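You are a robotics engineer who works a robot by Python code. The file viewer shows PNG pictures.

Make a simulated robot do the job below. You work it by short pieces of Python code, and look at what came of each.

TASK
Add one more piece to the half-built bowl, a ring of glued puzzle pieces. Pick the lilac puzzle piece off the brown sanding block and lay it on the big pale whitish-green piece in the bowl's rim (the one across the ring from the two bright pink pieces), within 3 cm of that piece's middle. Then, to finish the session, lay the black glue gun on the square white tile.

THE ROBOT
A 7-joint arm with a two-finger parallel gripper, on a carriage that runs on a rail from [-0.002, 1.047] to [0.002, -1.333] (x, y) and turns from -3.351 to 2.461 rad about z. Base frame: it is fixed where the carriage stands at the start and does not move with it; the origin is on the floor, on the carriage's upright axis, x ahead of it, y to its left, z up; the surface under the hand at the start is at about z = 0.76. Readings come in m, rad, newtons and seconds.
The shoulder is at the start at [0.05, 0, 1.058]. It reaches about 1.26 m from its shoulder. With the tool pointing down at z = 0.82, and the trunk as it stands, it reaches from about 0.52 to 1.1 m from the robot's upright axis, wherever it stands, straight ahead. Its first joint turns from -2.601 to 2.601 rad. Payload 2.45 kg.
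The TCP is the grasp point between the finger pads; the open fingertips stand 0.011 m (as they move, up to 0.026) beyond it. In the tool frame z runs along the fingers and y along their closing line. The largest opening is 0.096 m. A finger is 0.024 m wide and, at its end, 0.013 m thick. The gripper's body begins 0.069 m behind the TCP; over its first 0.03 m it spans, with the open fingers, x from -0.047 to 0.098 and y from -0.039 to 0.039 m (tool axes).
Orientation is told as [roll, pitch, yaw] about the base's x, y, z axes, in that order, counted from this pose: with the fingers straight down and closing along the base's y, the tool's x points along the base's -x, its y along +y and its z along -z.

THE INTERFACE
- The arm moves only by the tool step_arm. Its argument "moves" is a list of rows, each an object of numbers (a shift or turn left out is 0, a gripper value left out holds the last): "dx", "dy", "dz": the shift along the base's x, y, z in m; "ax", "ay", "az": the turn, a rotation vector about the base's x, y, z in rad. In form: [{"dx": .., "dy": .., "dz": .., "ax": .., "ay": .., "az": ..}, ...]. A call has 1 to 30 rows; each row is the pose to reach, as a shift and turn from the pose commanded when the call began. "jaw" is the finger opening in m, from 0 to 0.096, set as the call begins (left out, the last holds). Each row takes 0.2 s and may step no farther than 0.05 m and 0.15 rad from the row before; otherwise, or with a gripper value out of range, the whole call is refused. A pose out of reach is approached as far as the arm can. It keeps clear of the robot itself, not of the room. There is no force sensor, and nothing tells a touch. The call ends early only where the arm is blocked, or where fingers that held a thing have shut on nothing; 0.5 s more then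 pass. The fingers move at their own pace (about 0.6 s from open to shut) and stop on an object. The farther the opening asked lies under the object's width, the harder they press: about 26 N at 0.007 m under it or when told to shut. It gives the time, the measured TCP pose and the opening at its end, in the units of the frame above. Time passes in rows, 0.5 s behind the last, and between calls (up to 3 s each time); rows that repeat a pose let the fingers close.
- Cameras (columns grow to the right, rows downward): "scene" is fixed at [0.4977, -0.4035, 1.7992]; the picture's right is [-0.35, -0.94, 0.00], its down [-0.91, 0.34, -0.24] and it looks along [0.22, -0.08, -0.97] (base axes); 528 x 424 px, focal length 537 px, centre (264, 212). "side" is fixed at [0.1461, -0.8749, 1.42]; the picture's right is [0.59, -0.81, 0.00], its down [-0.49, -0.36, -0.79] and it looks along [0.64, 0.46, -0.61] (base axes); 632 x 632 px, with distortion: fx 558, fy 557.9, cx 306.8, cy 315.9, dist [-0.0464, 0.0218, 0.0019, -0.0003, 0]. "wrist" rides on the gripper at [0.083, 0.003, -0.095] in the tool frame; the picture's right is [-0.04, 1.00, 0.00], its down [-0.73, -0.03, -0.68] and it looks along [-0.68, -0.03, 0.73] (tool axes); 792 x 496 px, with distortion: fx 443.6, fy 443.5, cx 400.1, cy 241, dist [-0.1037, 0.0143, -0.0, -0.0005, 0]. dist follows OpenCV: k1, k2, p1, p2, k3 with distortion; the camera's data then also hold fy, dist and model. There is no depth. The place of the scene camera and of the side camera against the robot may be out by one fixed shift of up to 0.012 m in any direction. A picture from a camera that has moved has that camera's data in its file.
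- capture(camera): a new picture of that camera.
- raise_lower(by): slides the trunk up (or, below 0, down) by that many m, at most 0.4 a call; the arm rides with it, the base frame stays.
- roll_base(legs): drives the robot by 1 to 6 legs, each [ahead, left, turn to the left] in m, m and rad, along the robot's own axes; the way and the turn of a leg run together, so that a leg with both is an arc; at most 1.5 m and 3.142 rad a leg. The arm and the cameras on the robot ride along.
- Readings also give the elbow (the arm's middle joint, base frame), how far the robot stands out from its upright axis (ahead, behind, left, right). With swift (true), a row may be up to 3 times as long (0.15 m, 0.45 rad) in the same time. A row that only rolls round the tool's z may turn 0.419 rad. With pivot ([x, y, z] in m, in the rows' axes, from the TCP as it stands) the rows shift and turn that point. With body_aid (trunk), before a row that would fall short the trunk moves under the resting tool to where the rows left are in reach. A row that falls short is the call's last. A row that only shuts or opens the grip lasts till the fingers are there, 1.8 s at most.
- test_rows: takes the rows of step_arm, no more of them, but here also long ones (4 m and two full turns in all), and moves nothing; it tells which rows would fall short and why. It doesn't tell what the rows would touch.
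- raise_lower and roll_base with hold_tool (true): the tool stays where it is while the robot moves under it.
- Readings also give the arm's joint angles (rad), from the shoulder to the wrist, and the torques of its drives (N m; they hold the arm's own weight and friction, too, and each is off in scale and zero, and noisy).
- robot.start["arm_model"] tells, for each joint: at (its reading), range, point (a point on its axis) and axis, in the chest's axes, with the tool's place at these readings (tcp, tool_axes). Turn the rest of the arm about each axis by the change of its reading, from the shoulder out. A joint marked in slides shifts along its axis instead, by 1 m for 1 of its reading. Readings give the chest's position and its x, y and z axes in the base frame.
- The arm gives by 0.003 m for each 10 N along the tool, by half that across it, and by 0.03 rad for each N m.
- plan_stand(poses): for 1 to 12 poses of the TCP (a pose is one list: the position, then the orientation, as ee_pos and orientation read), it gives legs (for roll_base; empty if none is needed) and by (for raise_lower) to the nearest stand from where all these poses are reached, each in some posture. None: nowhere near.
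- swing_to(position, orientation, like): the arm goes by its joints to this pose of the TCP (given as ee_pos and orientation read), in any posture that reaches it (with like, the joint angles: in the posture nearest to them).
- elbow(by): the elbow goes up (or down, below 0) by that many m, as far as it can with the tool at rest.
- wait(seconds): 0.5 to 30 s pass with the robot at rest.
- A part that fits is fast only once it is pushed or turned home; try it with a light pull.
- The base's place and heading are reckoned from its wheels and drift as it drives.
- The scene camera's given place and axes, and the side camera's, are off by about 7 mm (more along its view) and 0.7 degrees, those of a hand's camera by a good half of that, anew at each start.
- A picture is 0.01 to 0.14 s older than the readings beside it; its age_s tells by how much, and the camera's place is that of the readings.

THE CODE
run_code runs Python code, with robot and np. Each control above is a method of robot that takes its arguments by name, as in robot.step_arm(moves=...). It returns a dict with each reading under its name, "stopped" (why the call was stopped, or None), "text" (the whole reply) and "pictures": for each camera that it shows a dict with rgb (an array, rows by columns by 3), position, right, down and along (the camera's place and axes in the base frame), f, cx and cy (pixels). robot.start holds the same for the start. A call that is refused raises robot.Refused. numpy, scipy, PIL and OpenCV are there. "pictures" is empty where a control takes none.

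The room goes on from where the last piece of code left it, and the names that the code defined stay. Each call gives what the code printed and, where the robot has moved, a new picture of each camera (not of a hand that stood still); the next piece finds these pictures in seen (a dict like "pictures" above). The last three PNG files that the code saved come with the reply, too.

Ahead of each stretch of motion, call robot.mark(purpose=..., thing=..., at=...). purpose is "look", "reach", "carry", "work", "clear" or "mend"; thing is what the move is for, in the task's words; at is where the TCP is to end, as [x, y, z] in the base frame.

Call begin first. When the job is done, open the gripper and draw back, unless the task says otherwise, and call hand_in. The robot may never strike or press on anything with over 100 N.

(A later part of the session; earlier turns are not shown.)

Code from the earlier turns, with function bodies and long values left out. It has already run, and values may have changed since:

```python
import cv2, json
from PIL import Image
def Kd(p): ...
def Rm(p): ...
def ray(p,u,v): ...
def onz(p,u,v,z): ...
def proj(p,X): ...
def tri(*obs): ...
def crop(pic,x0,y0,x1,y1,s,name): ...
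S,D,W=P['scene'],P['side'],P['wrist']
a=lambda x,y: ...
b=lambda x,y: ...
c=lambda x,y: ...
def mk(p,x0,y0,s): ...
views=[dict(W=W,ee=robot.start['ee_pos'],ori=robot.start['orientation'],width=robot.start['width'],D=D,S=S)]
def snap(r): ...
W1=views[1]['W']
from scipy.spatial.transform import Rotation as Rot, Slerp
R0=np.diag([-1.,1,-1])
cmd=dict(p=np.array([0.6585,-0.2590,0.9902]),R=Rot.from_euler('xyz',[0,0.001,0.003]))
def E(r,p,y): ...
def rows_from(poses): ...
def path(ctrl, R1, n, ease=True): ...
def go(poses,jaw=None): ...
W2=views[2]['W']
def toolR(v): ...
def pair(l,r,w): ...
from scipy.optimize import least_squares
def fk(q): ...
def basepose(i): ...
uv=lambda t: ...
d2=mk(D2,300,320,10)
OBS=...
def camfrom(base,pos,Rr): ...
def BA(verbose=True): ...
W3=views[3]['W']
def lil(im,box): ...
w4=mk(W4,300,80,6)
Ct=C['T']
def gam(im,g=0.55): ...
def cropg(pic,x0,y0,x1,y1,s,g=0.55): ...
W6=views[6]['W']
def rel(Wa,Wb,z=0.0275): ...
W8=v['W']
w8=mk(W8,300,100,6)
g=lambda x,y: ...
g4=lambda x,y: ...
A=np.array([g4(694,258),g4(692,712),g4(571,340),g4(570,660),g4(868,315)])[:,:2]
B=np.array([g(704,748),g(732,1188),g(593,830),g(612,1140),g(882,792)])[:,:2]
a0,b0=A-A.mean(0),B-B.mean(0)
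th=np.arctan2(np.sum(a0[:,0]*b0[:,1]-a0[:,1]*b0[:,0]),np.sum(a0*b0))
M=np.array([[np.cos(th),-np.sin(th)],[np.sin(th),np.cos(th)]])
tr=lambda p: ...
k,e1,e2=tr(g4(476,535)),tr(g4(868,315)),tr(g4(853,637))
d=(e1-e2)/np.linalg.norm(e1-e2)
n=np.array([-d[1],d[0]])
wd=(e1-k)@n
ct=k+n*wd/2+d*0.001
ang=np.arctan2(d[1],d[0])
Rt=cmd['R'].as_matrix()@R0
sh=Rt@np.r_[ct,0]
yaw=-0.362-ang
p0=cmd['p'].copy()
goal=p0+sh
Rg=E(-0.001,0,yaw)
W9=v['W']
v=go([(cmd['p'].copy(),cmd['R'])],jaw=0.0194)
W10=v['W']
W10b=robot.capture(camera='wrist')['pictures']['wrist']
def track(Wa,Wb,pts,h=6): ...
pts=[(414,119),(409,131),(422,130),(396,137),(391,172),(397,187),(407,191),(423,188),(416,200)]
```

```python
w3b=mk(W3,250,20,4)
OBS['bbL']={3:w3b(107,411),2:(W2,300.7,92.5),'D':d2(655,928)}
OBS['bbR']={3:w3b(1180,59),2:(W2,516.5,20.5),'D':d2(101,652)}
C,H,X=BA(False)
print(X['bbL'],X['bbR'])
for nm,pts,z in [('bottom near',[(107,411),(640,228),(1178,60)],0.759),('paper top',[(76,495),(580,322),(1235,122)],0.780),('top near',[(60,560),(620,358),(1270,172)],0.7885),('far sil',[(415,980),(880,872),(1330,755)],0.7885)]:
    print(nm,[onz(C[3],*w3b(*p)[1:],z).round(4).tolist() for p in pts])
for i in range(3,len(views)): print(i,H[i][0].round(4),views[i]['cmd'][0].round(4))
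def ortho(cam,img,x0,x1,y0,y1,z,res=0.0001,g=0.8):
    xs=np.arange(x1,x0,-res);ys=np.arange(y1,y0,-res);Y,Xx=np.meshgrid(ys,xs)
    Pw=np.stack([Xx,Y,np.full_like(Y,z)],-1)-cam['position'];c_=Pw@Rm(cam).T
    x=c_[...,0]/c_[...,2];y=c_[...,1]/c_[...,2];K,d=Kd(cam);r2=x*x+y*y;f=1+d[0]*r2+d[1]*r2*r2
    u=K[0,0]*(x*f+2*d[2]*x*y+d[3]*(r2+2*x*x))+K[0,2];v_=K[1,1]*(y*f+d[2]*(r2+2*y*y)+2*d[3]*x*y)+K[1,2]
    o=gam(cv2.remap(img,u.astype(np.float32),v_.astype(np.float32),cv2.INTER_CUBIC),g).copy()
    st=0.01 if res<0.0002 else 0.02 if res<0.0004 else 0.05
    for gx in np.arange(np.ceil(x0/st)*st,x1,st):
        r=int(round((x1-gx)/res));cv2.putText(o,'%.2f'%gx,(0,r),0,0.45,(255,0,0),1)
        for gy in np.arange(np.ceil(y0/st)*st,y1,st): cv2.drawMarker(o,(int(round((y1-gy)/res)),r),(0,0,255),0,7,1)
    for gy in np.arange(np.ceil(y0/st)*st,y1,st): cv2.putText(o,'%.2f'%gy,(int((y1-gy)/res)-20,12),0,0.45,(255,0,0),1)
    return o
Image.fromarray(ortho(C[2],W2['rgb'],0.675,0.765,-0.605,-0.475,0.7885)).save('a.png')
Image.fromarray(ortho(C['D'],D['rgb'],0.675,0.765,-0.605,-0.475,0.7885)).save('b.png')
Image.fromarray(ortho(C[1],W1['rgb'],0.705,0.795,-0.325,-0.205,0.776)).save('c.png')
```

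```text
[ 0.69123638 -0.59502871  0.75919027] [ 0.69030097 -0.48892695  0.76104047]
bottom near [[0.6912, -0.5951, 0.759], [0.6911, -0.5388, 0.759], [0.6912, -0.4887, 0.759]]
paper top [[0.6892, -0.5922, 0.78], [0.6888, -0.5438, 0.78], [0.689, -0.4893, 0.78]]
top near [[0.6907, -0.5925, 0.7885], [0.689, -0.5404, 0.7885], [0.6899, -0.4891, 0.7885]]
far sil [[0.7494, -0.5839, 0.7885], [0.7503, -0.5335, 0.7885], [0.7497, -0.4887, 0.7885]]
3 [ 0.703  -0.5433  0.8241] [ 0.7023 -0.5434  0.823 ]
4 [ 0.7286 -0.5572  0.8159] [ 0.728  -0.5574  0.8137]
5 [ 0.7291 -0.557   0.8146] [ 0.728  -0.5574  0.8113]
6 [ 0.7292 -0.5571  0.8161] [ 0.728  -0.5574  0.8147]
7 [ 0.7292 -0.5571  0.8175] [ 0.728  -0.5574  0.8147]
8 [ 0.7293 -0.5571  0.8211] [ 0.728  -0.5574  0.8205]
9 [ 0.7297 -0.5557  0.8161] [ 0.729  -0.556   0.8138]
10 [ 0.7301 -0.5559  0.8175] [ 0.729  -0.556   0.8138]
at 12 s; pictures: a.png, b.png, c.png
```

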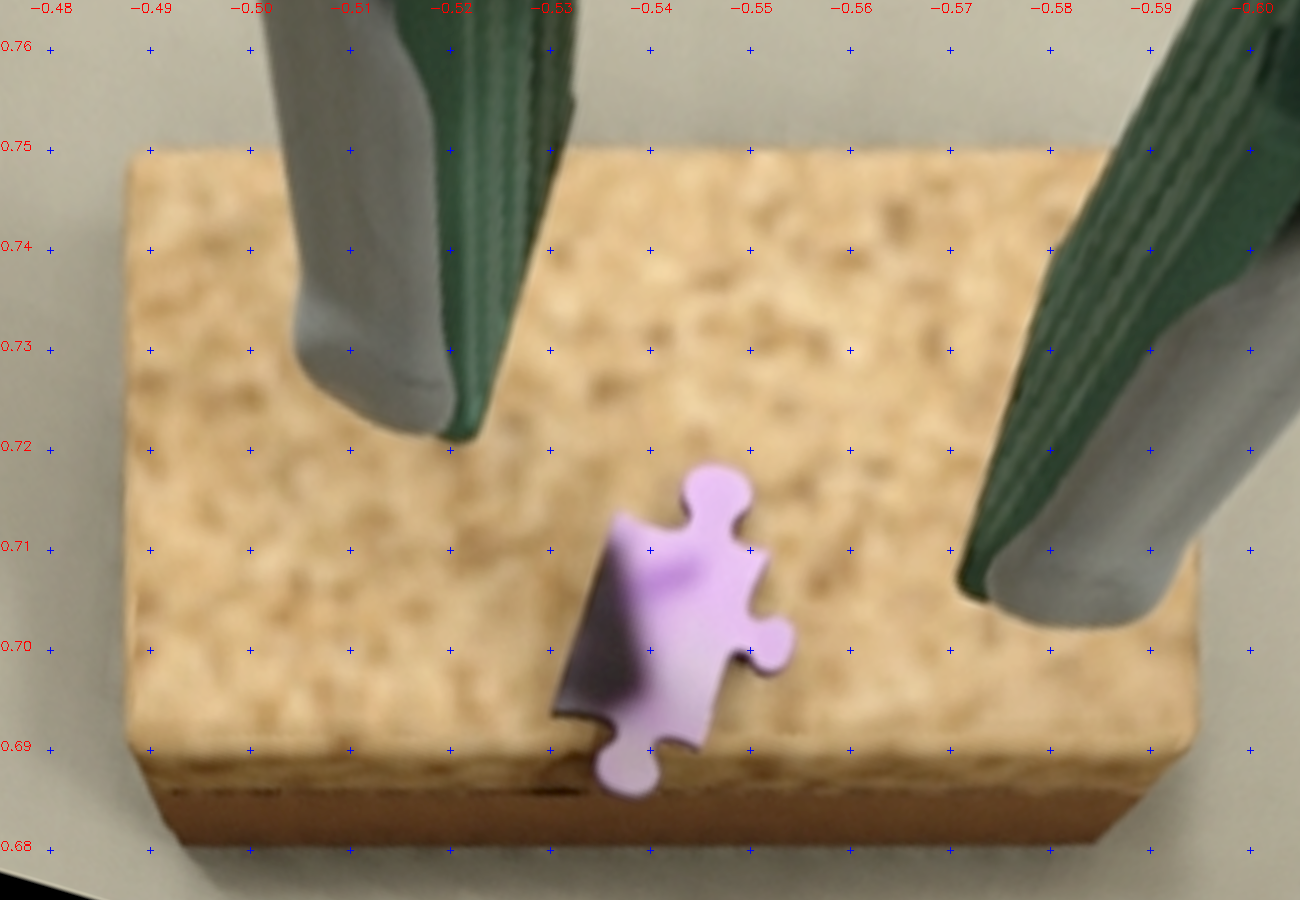

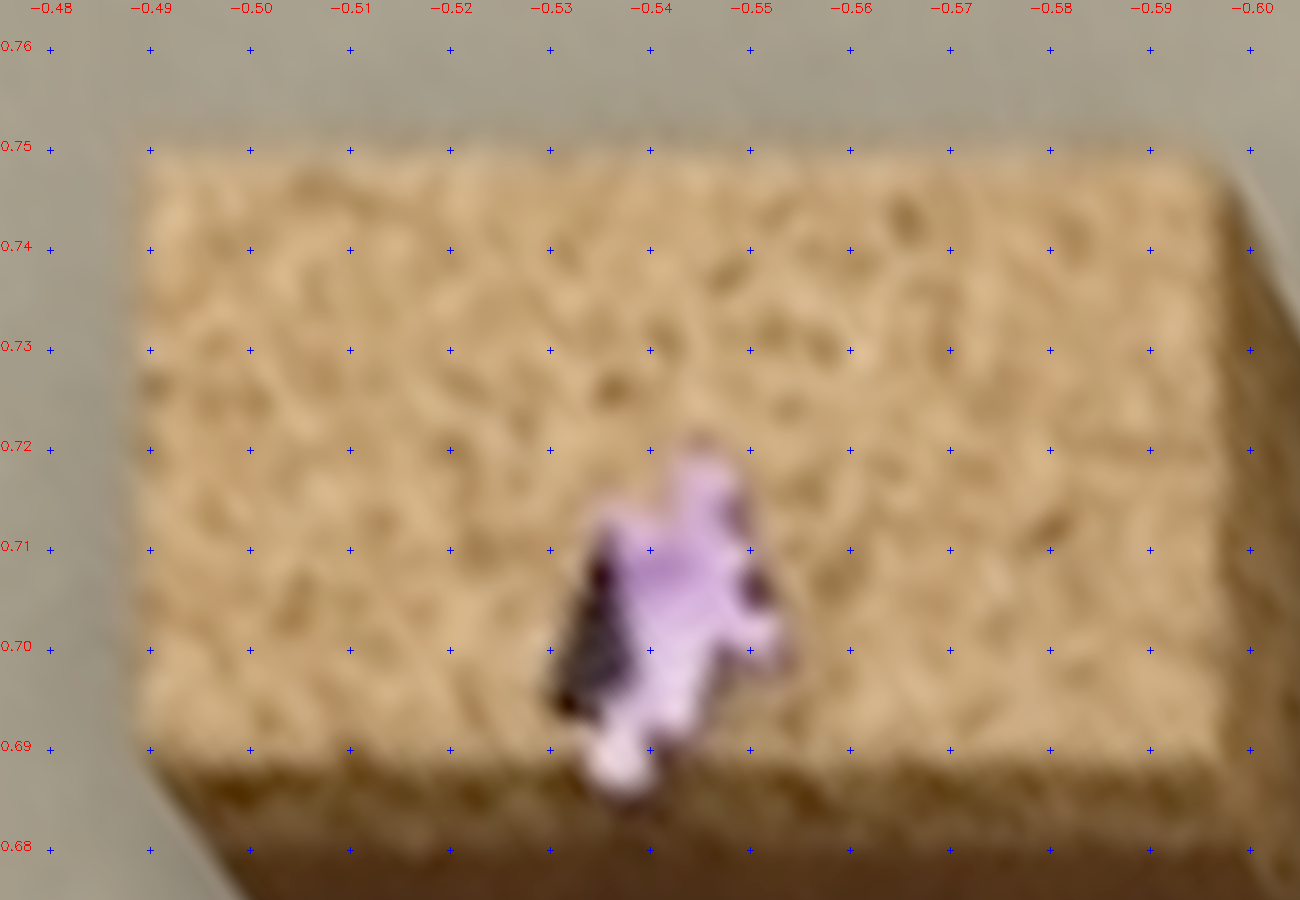

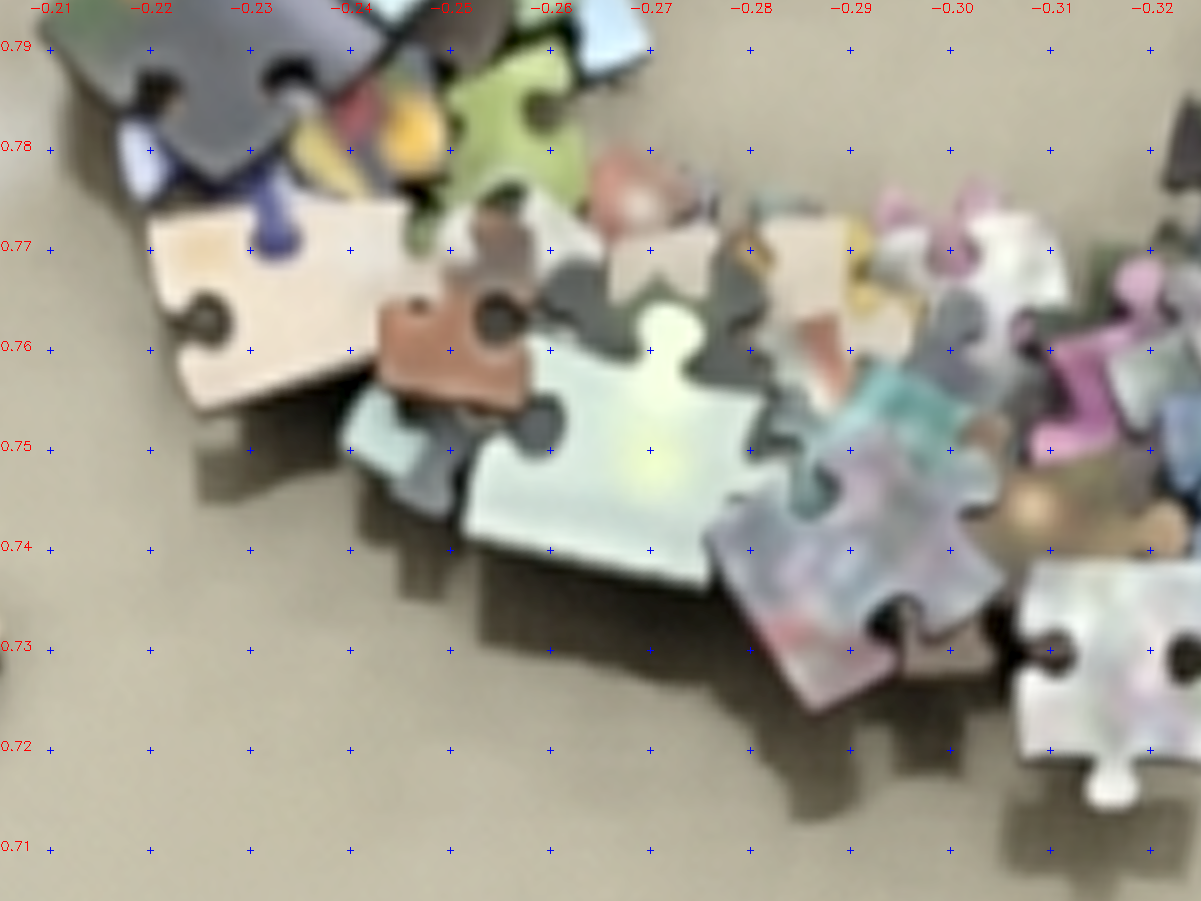

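```python
p0=cmd['p'].copy()
goal=np.array([p0[0]-0.012,p0[1],0.8160])
robot.mark(purpose='mend',thing='lilac puzzle piece',at=goal.tolist())
v=go([(np.array([p0[0],p0[1],0.8160]),cmd['R']),(np.array([p0[0]-0.004,p0[1],0.8160]),E(-0.001,0,-0.28)),(np.array([p0[0]-0.008,p0[1],0.8160]),E(-0.001,0,-0.24)),(goal,E(-0.001,0,-0.2))])
W11=v['W'];Image.fromarray(np.vstack([cropg(W10,300,100,525,210,6),cropg(W11,300,100,525,210,6)])).save('a.png')
Image.fromarray(np.hstack([cropg(views[10]['D'],300,330,400,420,7,1),cropg(v['D'],300,330,400,420,7,1)])).save('b.png')
```

```text
t: 13.3
ee_pos: [0.7182, -0.5565, 0.818]
orientation: [0.002, -0.006, -0.204]
width: 0.0185
joint angles: [0.37, 1.538, 0.127, 0.127, 0.003, -1.532, -0.162]
joint torques: [-0.21, 18.12, -1.88, -0.42, -0.13, -0.25, 0.05]
elbow: [0.6231, -0.5195, 1.0385]
joints allow a turn about the tool's z of: [3.142, -2.793]
trunk travel left (down, up): [-0.563, 0.147]
robot x, y, heading: [0.0031, -0.3031, 0.003]
stands out: [0.765, 0.267, 1.559, 1.242]
chest position: [0.0002, -0.3025, 1.0585]
chest axes: [[1.0, 0.0033, 0.0001], [-0.0033, 1.0, -0.0001], [-0.0001, 0.0001, 1.0]]
stopped None cmd [ 0.717 -0.556  0.816] [-0.001  0.    -0.2  ]
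at 13 s; pictures: scene, wrist, side, a.png, b.png
```

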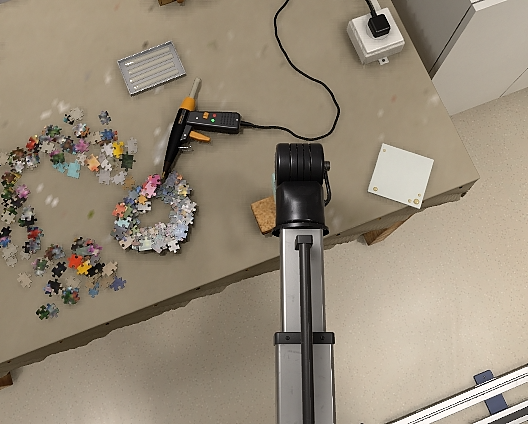

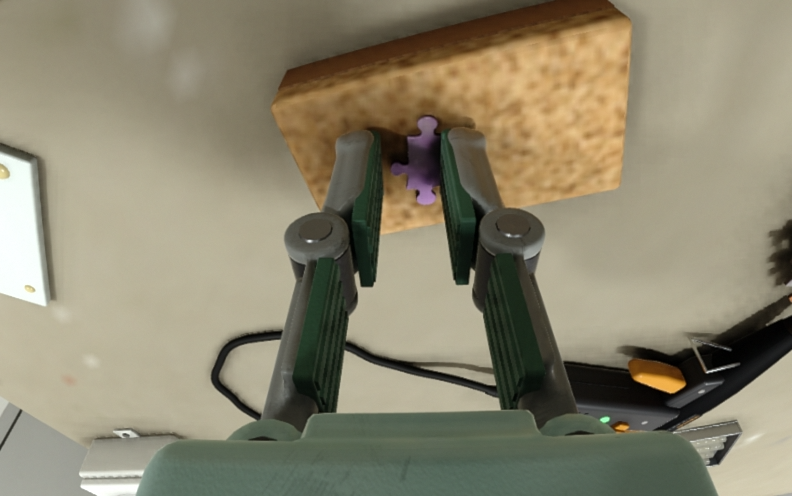

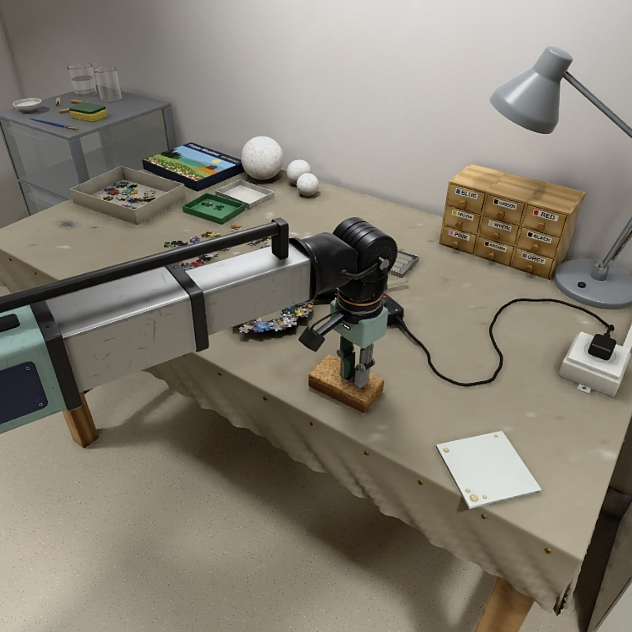

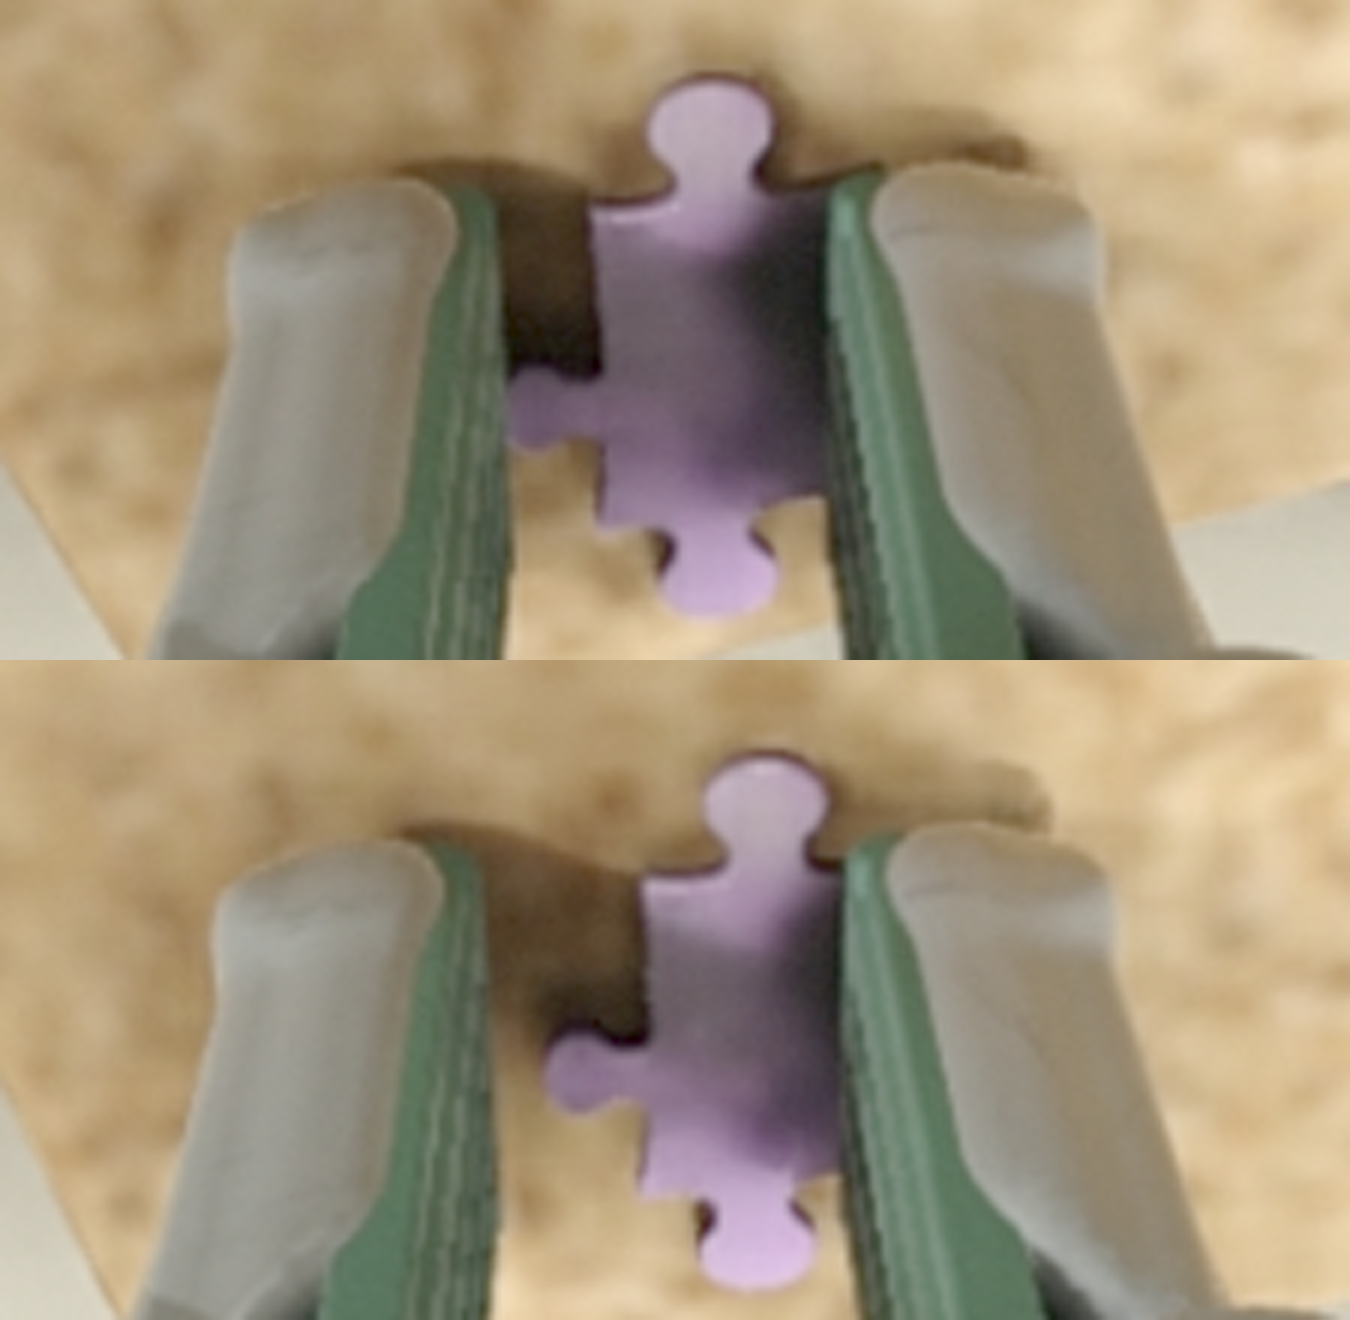

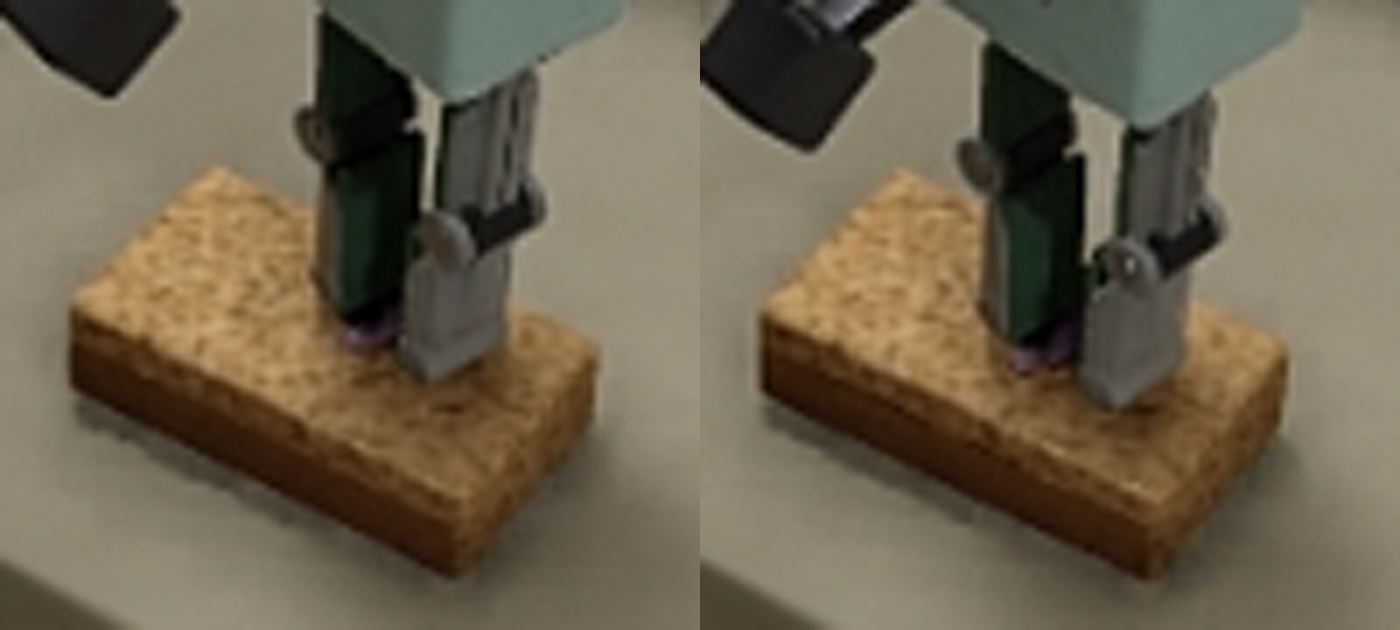

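```python
ZB=0.7885;ZP=0.7903
# reference views: block top and piece as seen in view 2
Cref=dict(C[2]);Ct=C['T']
def projf(cam,Pw):
    c_=(Pw-cam['position'])@Rm(cam).T;x=c_[...,0]/c_[...,2];y=c_[...,1]/c_[...,2];K,d=Kd(cam);r2=x*x+y*y;f=1+d[0]*r2+d[1]*r2*r2
    return K[0,0]*(x*f+2*d[2]*x*y+d[3]*(r2+2*x*x))+K[0,2],K[1,1]*(y*f+d[2]*(r2+2*y*y)+2*d[3]*x*y)+K[1,2]
from scipy.ndimage import map_coordinates
def corkmask(im):
    q=cv2.GaussianBlur(im,(0,0),1).astype(float);m=(q[...,0]>140)&(q[...,0]>q[...,2]*1.45)&(q[...,1]>q[...,2]*1.15)
    return cv2.erode(m.astype(np.uint8),np.ones((9,9),np.uint8))
def handcam(p,rv):
    Rt=Rot.from_rotvec(rv).as_matrix()@R0;return camfrom(W,p+Rt@Ct['position'],Rm(Ct)@Rt.T)
def hand_in_block(v,p0,yaw0):
    # pose of the hand in the block's start frame, from the cork texture
    res=0.00035;xs=np.arange(0.69,0.75,res);ys=np.arange(-0.596,-0.488,res);Y,Xx=np.meshgrid(ys,xs);G=np.stack([Xx,Y,np.full_like(Y,ZB)],-1)
    def o(cam,im):
        u,w=projf(cam,G);u=u.astype(np.float32);w=w.astype(np.float32)
        g=np.log(cv2.remap(im[...,1].astype(np.float32),u,w,cv2.INTER_CUBIC).clip(1,300)+5);g=cv2.GaussianBlur(g,(0,0),1)-cv2.GaussianBlur(g,(0,0),5)
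        return g,cv2.remap(corkmask(im),u,w,cv2.INTER_NEAREST)
    A,ma=o(Cref,W2['rgb']);x=np.r_[p0,0,0,yaw0]
    for sr in (16,4,3):
        cam=handcam(x[:3],x[3:]);B,mb=o(cam,v['W']['rgb']);P3=[];P2=[];h=9
        for i in range(h+sr,A.shape[0]-h-sr,6):
            for j in range(h+sr,A.shape[1]-h-sr,6):
                if ma[i-h:i+h+1,j-h:j+h+1].min()==0 or mb[i-h:i+h+1,j-h:j+h+1].min()==0: continue
                r=cv2.matchTemplate(B[i-h-sr:i+h+sr+1,j-h-sr:j+h+sr+1],A[i-h:i+h+1,j-h:j+h+1],cv2.TM_CCOEFF_NORMED);_,m,_,(lx,ly)=cv2.minMaxLoc(r)
                if m<0.75 or min(lx,ly)==0 or max(lx,ly)==2*sr: continue
                sp=lambda a,b,c_:0.5*(a-c_)/(a-2*b+c_)
                dx=lx-sr+sp(*r[ly,lx-1:lx+2]);dy=ly-sr+sp(*r[ly-1:ly+2,lx])
                P3.append(G[i,j]);P2.append(projf(cam,G[i,j]+[dy*res,dx*res,0]))
        P3=np.array(P3);P2=np.array(P2)
        s=least_squares(lambda x:np.r_[(np.c_[projf(handcam(x[:3],x[3:]),P3)]-P2).ravel(),x[3:5]/0.003],x,loss='soft_l1',f_scale=0.3,x_scale=.001);x=s.x
    print('hand in block frame',x.round(4),len(P3),np.median(abs(s.fun)).round(2));return x
for i in (3,6,9,10,11):
    vv=views[i];xh=hand_in_block(vv,basepose(i)[0],vv['ori'][2])
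Image.fromarray(ortho(handcam(xh[:3],xh[3:]),W11['rgb'],0.675,0.765,-0.605,-0.495,ZP)).save('a.png')
```

```text
hand in block frame [ 7.028e-01 -5.432e-01  8.244e-01  1.200e-03 -4.000e-04 -2.993e-01] 141 0.08
hand in block frame [ 7.277e-01 -5.569e-01  8.165e-01 -6.000e-04 -3.000e-04 -3.602e-01] 172 0.07
hand in block frame [ 7.287e-01 -5.560e-01  8.168e-01 -6.000e-04 -9.000e-04 -3.142e-01] 194 0.07
hand in block frame [ 7.285e-01 -5.568e-01  8.181e-01 -4.000e-04 -1.300e-03 -3.140e-01] 178 0.07
hand in block frame [ 7.192e-01 -5.574e-01  8.183e-01  7.000e-04 -3.700e-03 -2.222e-01] 205 0.06
at 13 s; pictures: a.png
```

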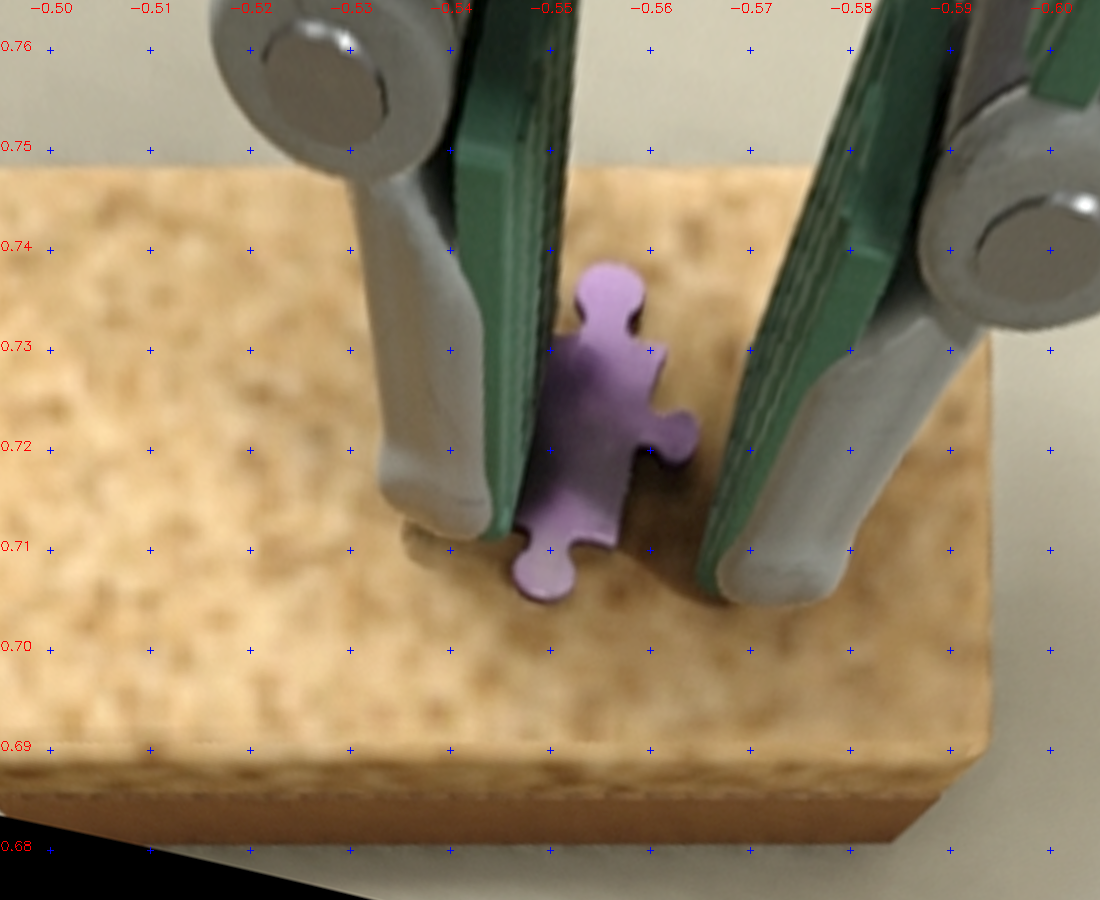

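```python
goal=cmd['p']+[-0.021,0,0.0002]
robot.mark(purpose='mend',thing='lilac puzzle piece',at=goal.tolist())
v=go(path([goal],E(-0.001,0,0.025),6,ease=False))
xh=hand_in_block(v,basepose(len(views)-1)[0]+[0.002,-0.001,0],v['ori'][2]-0.02)
Image.fromarray(ortho(handcam(xh[:3],xh[3:]),v['W']['rgb'],0.665,0.755,-0.605,-0.495,ZP)).save('a.png')
```

```text
t: 15.0
ee_pos: [0.6946, -0.5574, 0.8158]
orientation: [0.004, -0.003, 0.024]
width: 0.0185
joint angles: [0.38, 1.536, 0.117, 0.117, 0.003, -1.536, -0.405]
joint torques: [-0.4, 17.04, -2.11, -0.6, -0.13, -0.33, -0.02]
elbow: [0.6044, -0.5189, 1.0363]
joints allow a turn about the tool's z of: [3.316, -2.618]
trunk travel left (down, up): [-0.563, 0.147]
robot x, y, heading: [0.0031, -0.3031, 0.003]
stands out: [0.742, 0.267, 1.559, 1.242]
chest position: [0.0002, -0.3025, 1.0585]
chest axes: [[1.0, 0.0033, 0.0001], [-0.0033, 1.0, -0.0001], [-0.0001, 0.0001, 1.0]]
stopped None cmd [ 0.696  -0.556   0.8162] [-0.001 -0.     0.025]
hand in block frame [ 6.986e-01 -5.568e-01  8.184e-01  1.900e-03 -3.000e-04  7.700e-03] 228 0.06
at 15 s; pictures: scene, wrist, side, a.png
```

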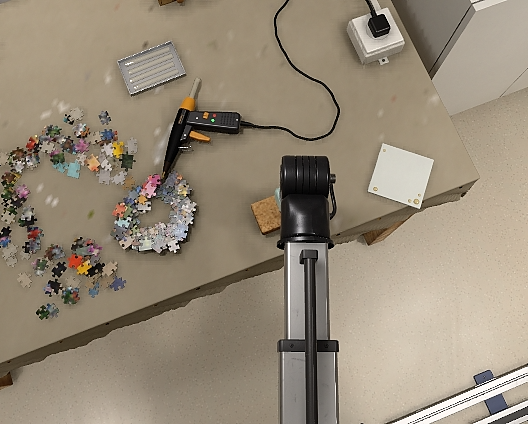

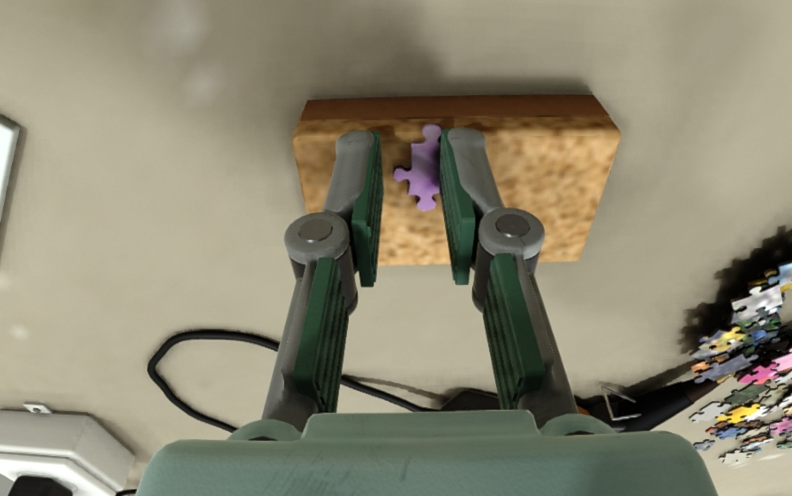

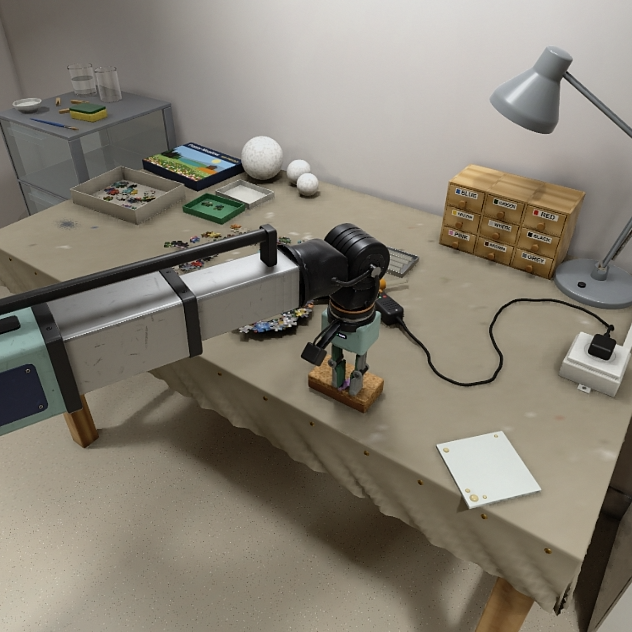

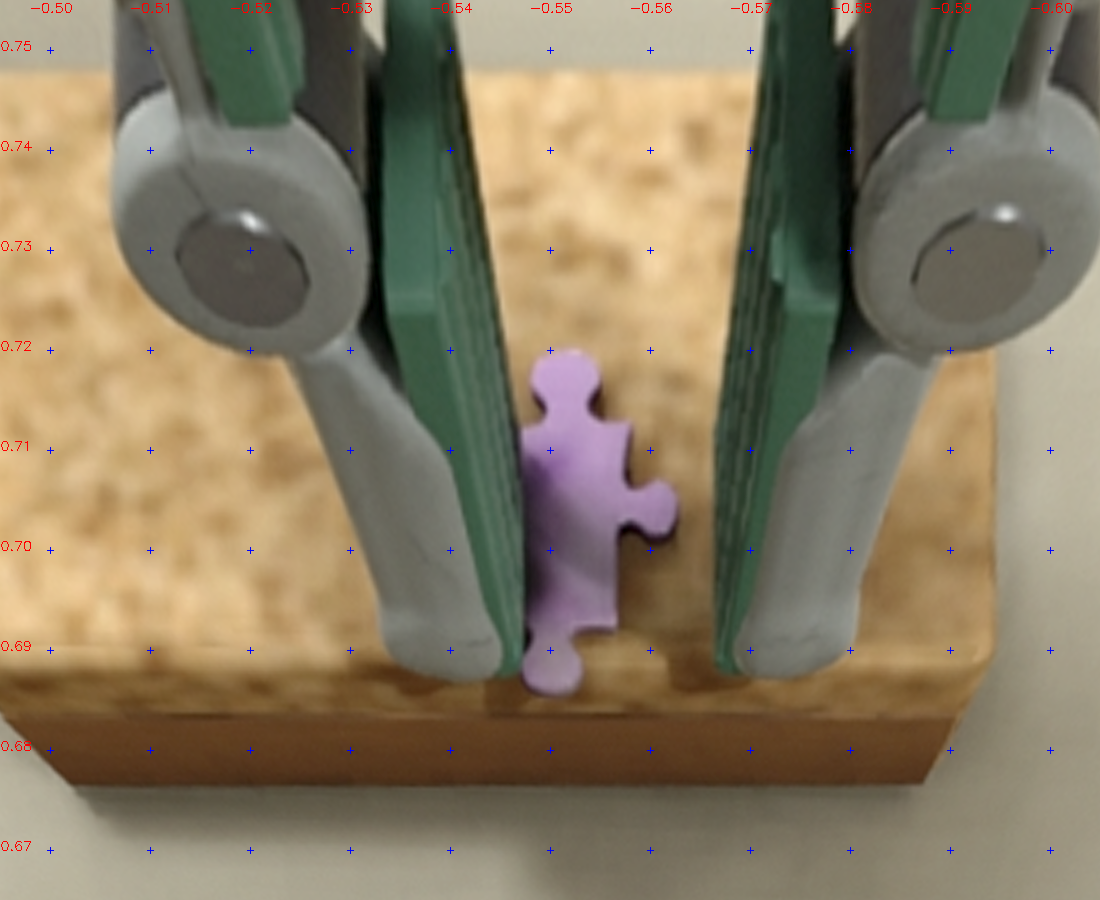

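```python
goal=cmd['p']+[-0.0082,0,0.0001]
robot.mark(purpose='mend',thing='lilac puzzle piece',at=goal.tolist())
v=go(path([goal],E(-0.001,0,0.065),3,ease=False))
xh=hand_in_block(v,basepose(len(views)-1)[0]+[0.002,-0.001,0],v['ori'][2]-0.02)
Image.fromarray(ortho(handcam(xh[:3],xh[3:]),v['W']['rgb'],0.665,0.755,-0.605,-0.495,ZP)).save('a.png')
```

```text
t: 15.9
ee_pos: [0.6876, -0.5559, 0.8173]
orientation: [-0.003, -0.004, 0.062]
width: 0.0185
joint angles: [0.384, 1.536, 0.113, 0.113, 0.0, -1.532, -0.443]
joint torques: [-0.3, 16.83, -1.53, -0.19, -0.09, -0.15, -0.02]
elbow: [0.5949, -0.5191, 1.0379]
joints allow a turn about the tool's z of: [3.316, -2.443]
trunk travel left (down, up): [-0.563, 0.147]
robot x, y, heading: [0.0031, -0.3031, 0.003]
stands out: [0.734, 0.267, 1.559, 1.242]
chest position: [0.0001, -0.3025, 1.0585]
chest axes: [[1.0, 0.0033, 0.0001], [-0.0033, 1.0, -0.0001], [-0.0001, 0.0001, 1.0]]
stopped None cmd [ 0.6878 -0.556   0.8163] [-0.001  0.     0.065]
hand in block frame [ 0.6916 -0.5565  0.8184 -0.0009  0.0038  0.0441] 203 0.06
at 16 s; pictures: scene, wrist, side, a.png
```

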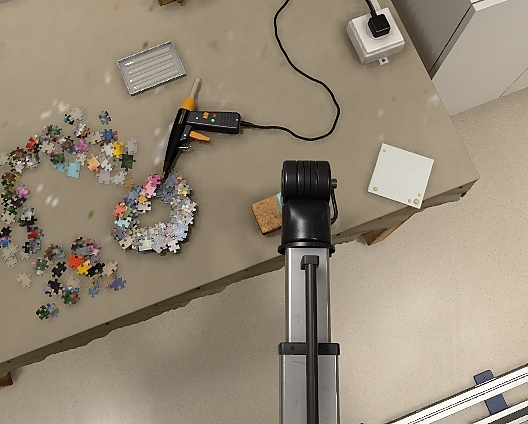

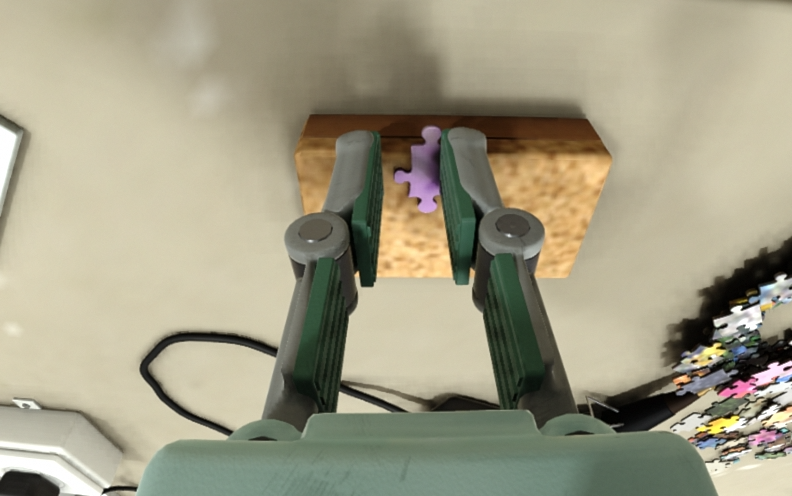

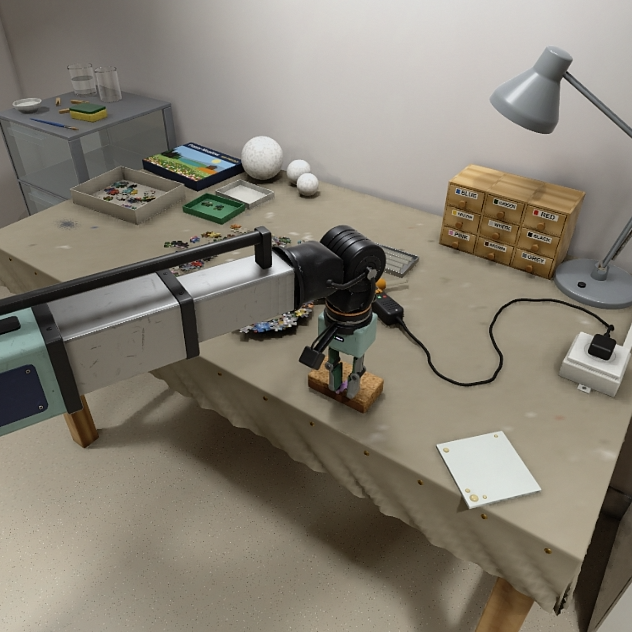

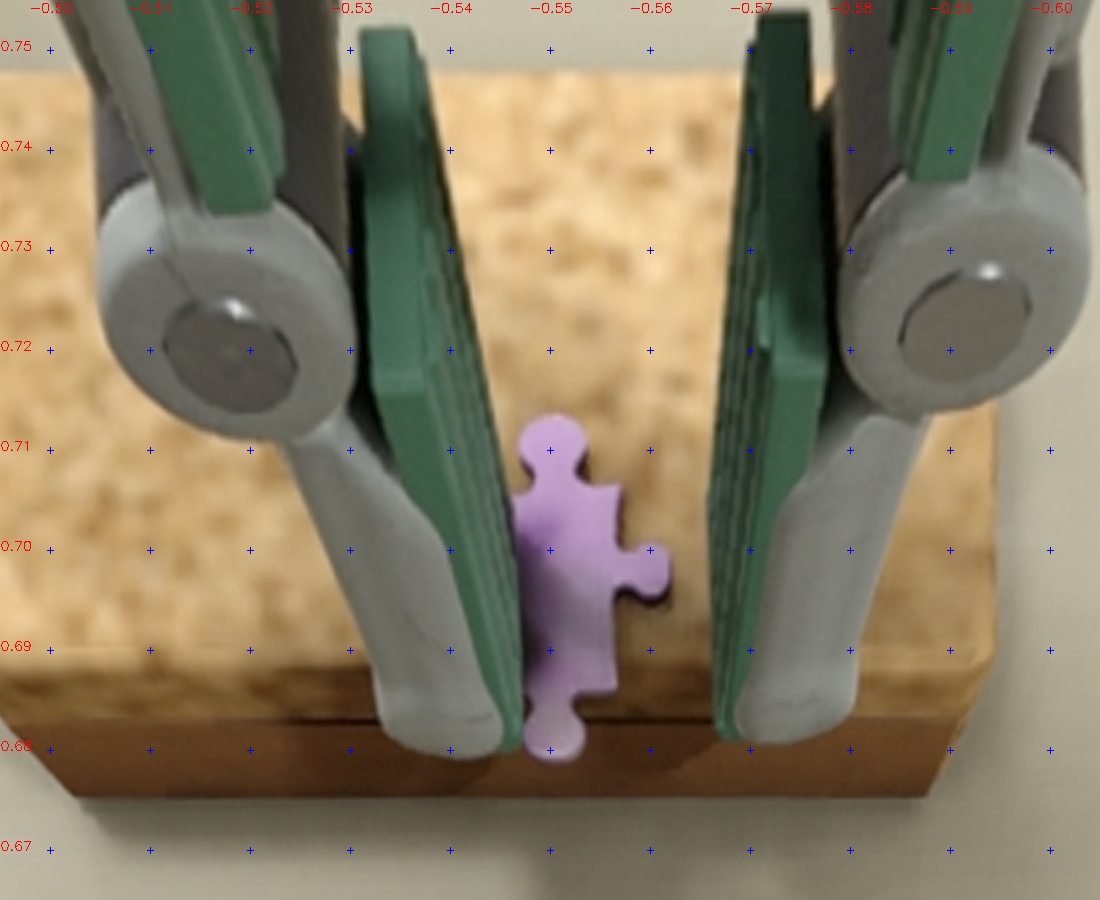

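```python
p0=cmd['p'].copy();p1=p0+[-0.0016,0,0];goal=p1+[0,0,0.006]
robot.mark(purpose='mend',thing='lilac puzzle piece',at=goal.tolist())
v=go([(p1,cmd['R']),(p1+[0,0,0.001],cmd['R']),(goal,cmd['R'])])
xh=hand_in_block(v,basepose(len(views)-1)[0]+[0.002,-0.001,0],v['ori'][2]-0.02)
Image.fromarray(ortho(handcam(xh[:3],xh[3:]),v['W']['rgb'],0.665,0.755,-0.605,-0.495,ZP)).save('a.png')
```

```text
t: 16.8
ee_pos: [0.6855, -0.5561, 0.8225]
orientation: [-0.002, -0.001, 0.064]
width: 0.0185
joint angles: [0.386, 1.543, 0.112, 0.112, -0.002, -1.541, -0.443]
joint torques: [-0.61, 19.3, -1.01, 0.58, 0.01, -0.12, 0.04]
elbow: [0.5927, -0.5191, 1.0424]
joints allow a turn about the tool's z of: [3.316, -2.443]
trunk travel left (down, up): [-0.563, 0.147]
robot x, y, heading: [0.0031, -0.3031, 0.003]
stands out: [0.732, 0.267, 1.559, 1.242]
chest position: [0.0002, -0.3026, 1.0584]
chest axes: [[1.0, 0.0033, 0.0], [-0.0033, 1.0, 0.0], [0.0, 0.0, 1.0]]
stopped None cmd [ 0.6862 -0.556   0.8223] [-0.001  0.     0.065]
hand in block frame [ 0.6894 -0.5569  0.8228 -0.0019 -0.0009  0.0442] 195 0.05
at 17 s; pictures: scene, wrist, side, a.png
```

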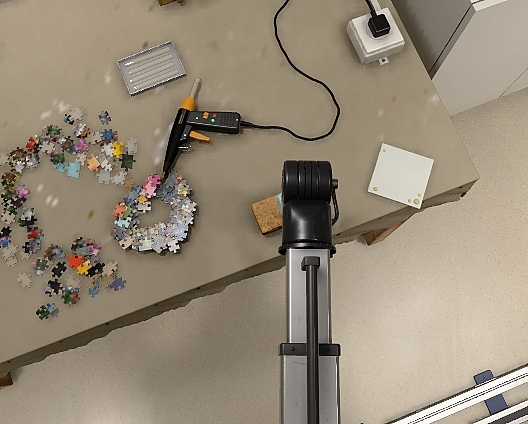

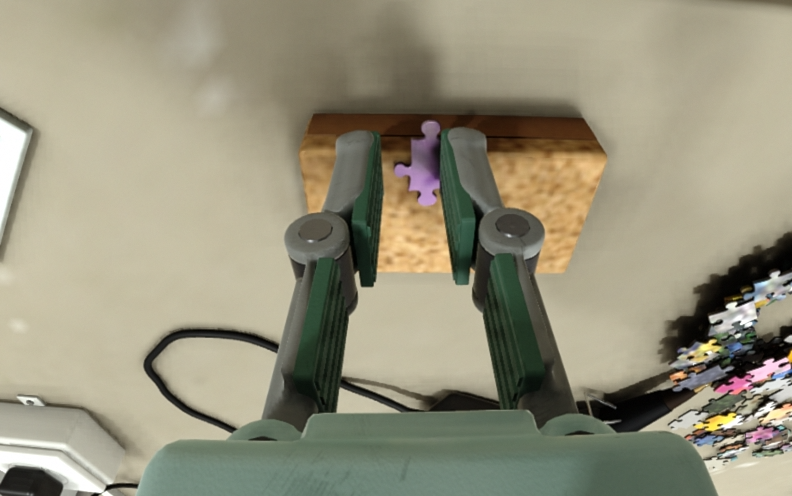

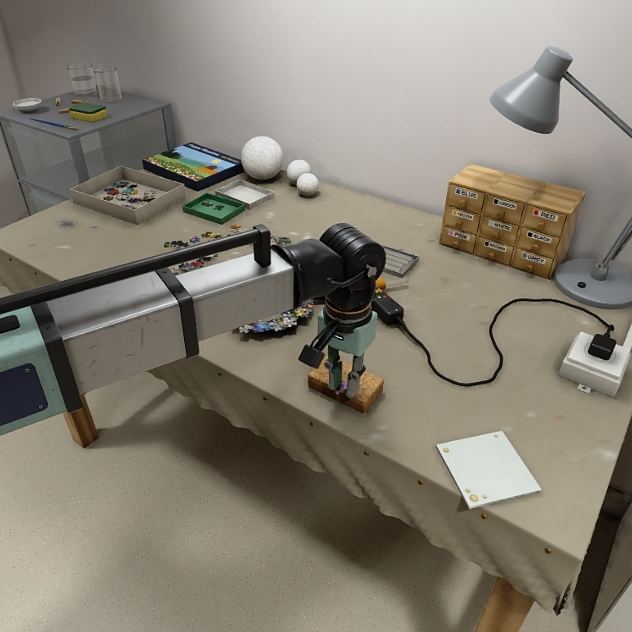

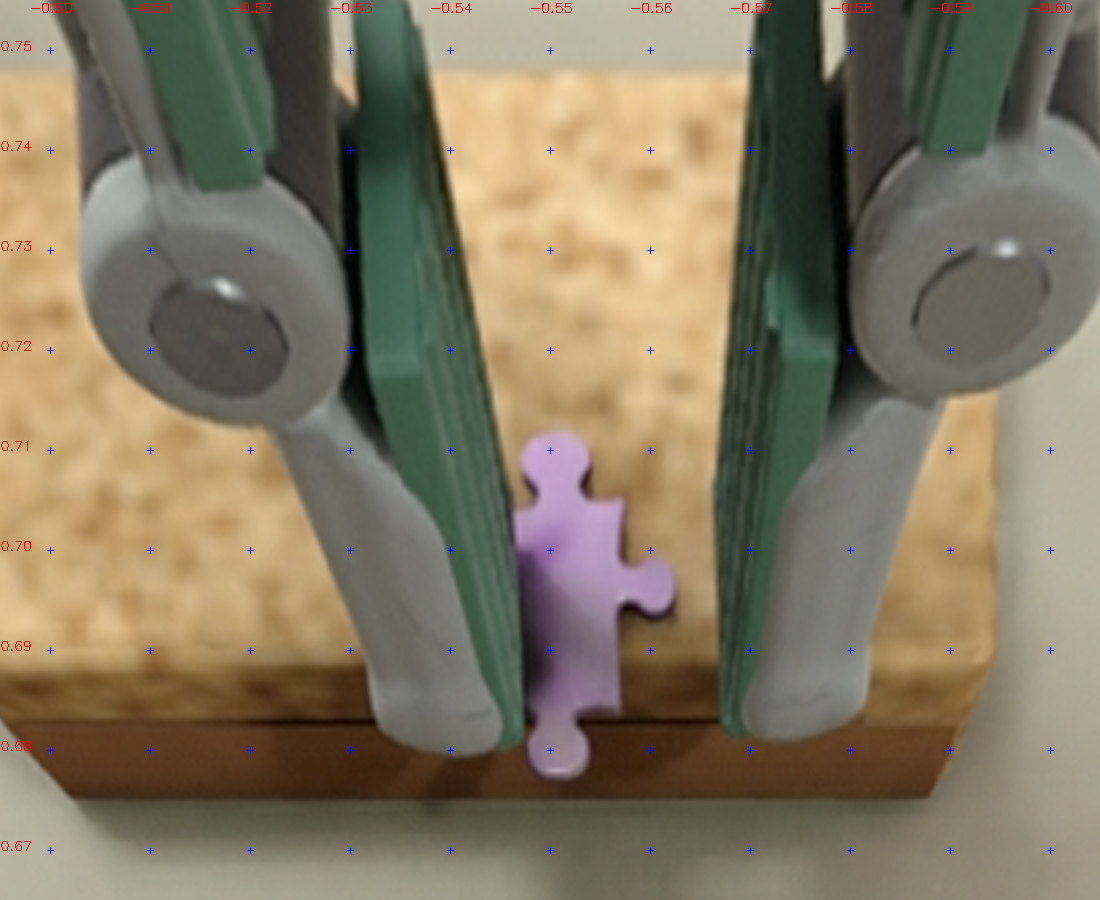

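```python
d=Rot.from_rotvec([0,0,0.02]).apply([0.6771-xh[0],-0.5493-xh[1],0.8133-xh[2]]);print(d)
p0=cmd['p'].copy();goal=p0+d;Rg=E(-0.001,0,0.026)
robot.mark(purpose='mend',thing='lilac puzzle piece',at=goal.tolist())
v=go([(p0+d*[.5,.5,0],E(-0.001,0,0.045)),(p0+d*[1,1,0.05],Rg),(p0+d*[1,1,0.3],Rg),(p0+d*[1,1,0.7],Rg),(goal,Rg)],jaw=0.024)
xh=hand_in_block(v,basepose(len(views)-1)[0]+[0.002,-0.001,0],v['ori'][2]-0.02)
Image.fromarray(ortho(handcam(xh[:3],xh[3:]),v['W']['rgb'],0.655,0.745,-0.605,-0.495,ZP)).save('a.png')
```

```text
[-0.0124181   0.0073287  -0.00949895]
t: 18.2
ee_pos: [0.6739, -0.5503, 0.813]
orientation: [-0.002, 0.0, 0.024]
width: 0.0243
joint angles: [0.382, 1.529, 0.105, 0.105, -0.002, -1.527, -0.401]
joint torques: [-0.93, 18.07, -1.65, -0.16, 0.02, 0.03, 0.01]
elbow: [0.578, -0.5108, 1.0354]
joints allow a turn about the tool's z of: [3.316, -2.618]
trunk travel left (down, up): [-0.563, 0.147]
robot x, y, heading: [0.0031, -0.3031, 0.003]
stands out: [0.72, 0.267, 1.559, 1.242]
chest position: [0.0003, -0.3026, 1.0585]
chest axes: [[1.0, 0.0033, 0.0], [-0.0033, 1.0, 0.0], [0.0, 0.0, 1.0]]
stopped None cmd [ 0.6738 -0.5486  0.8128] [-0.001  0.     0.026]
hand in block frame [ 6.772e-01 -5.495e-01  8.146e-01 -2.000e-04 -1.000e-04  9.100e-03] 137 0.03
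at 18 s; pictures: scene, wrist, side, a.png
```

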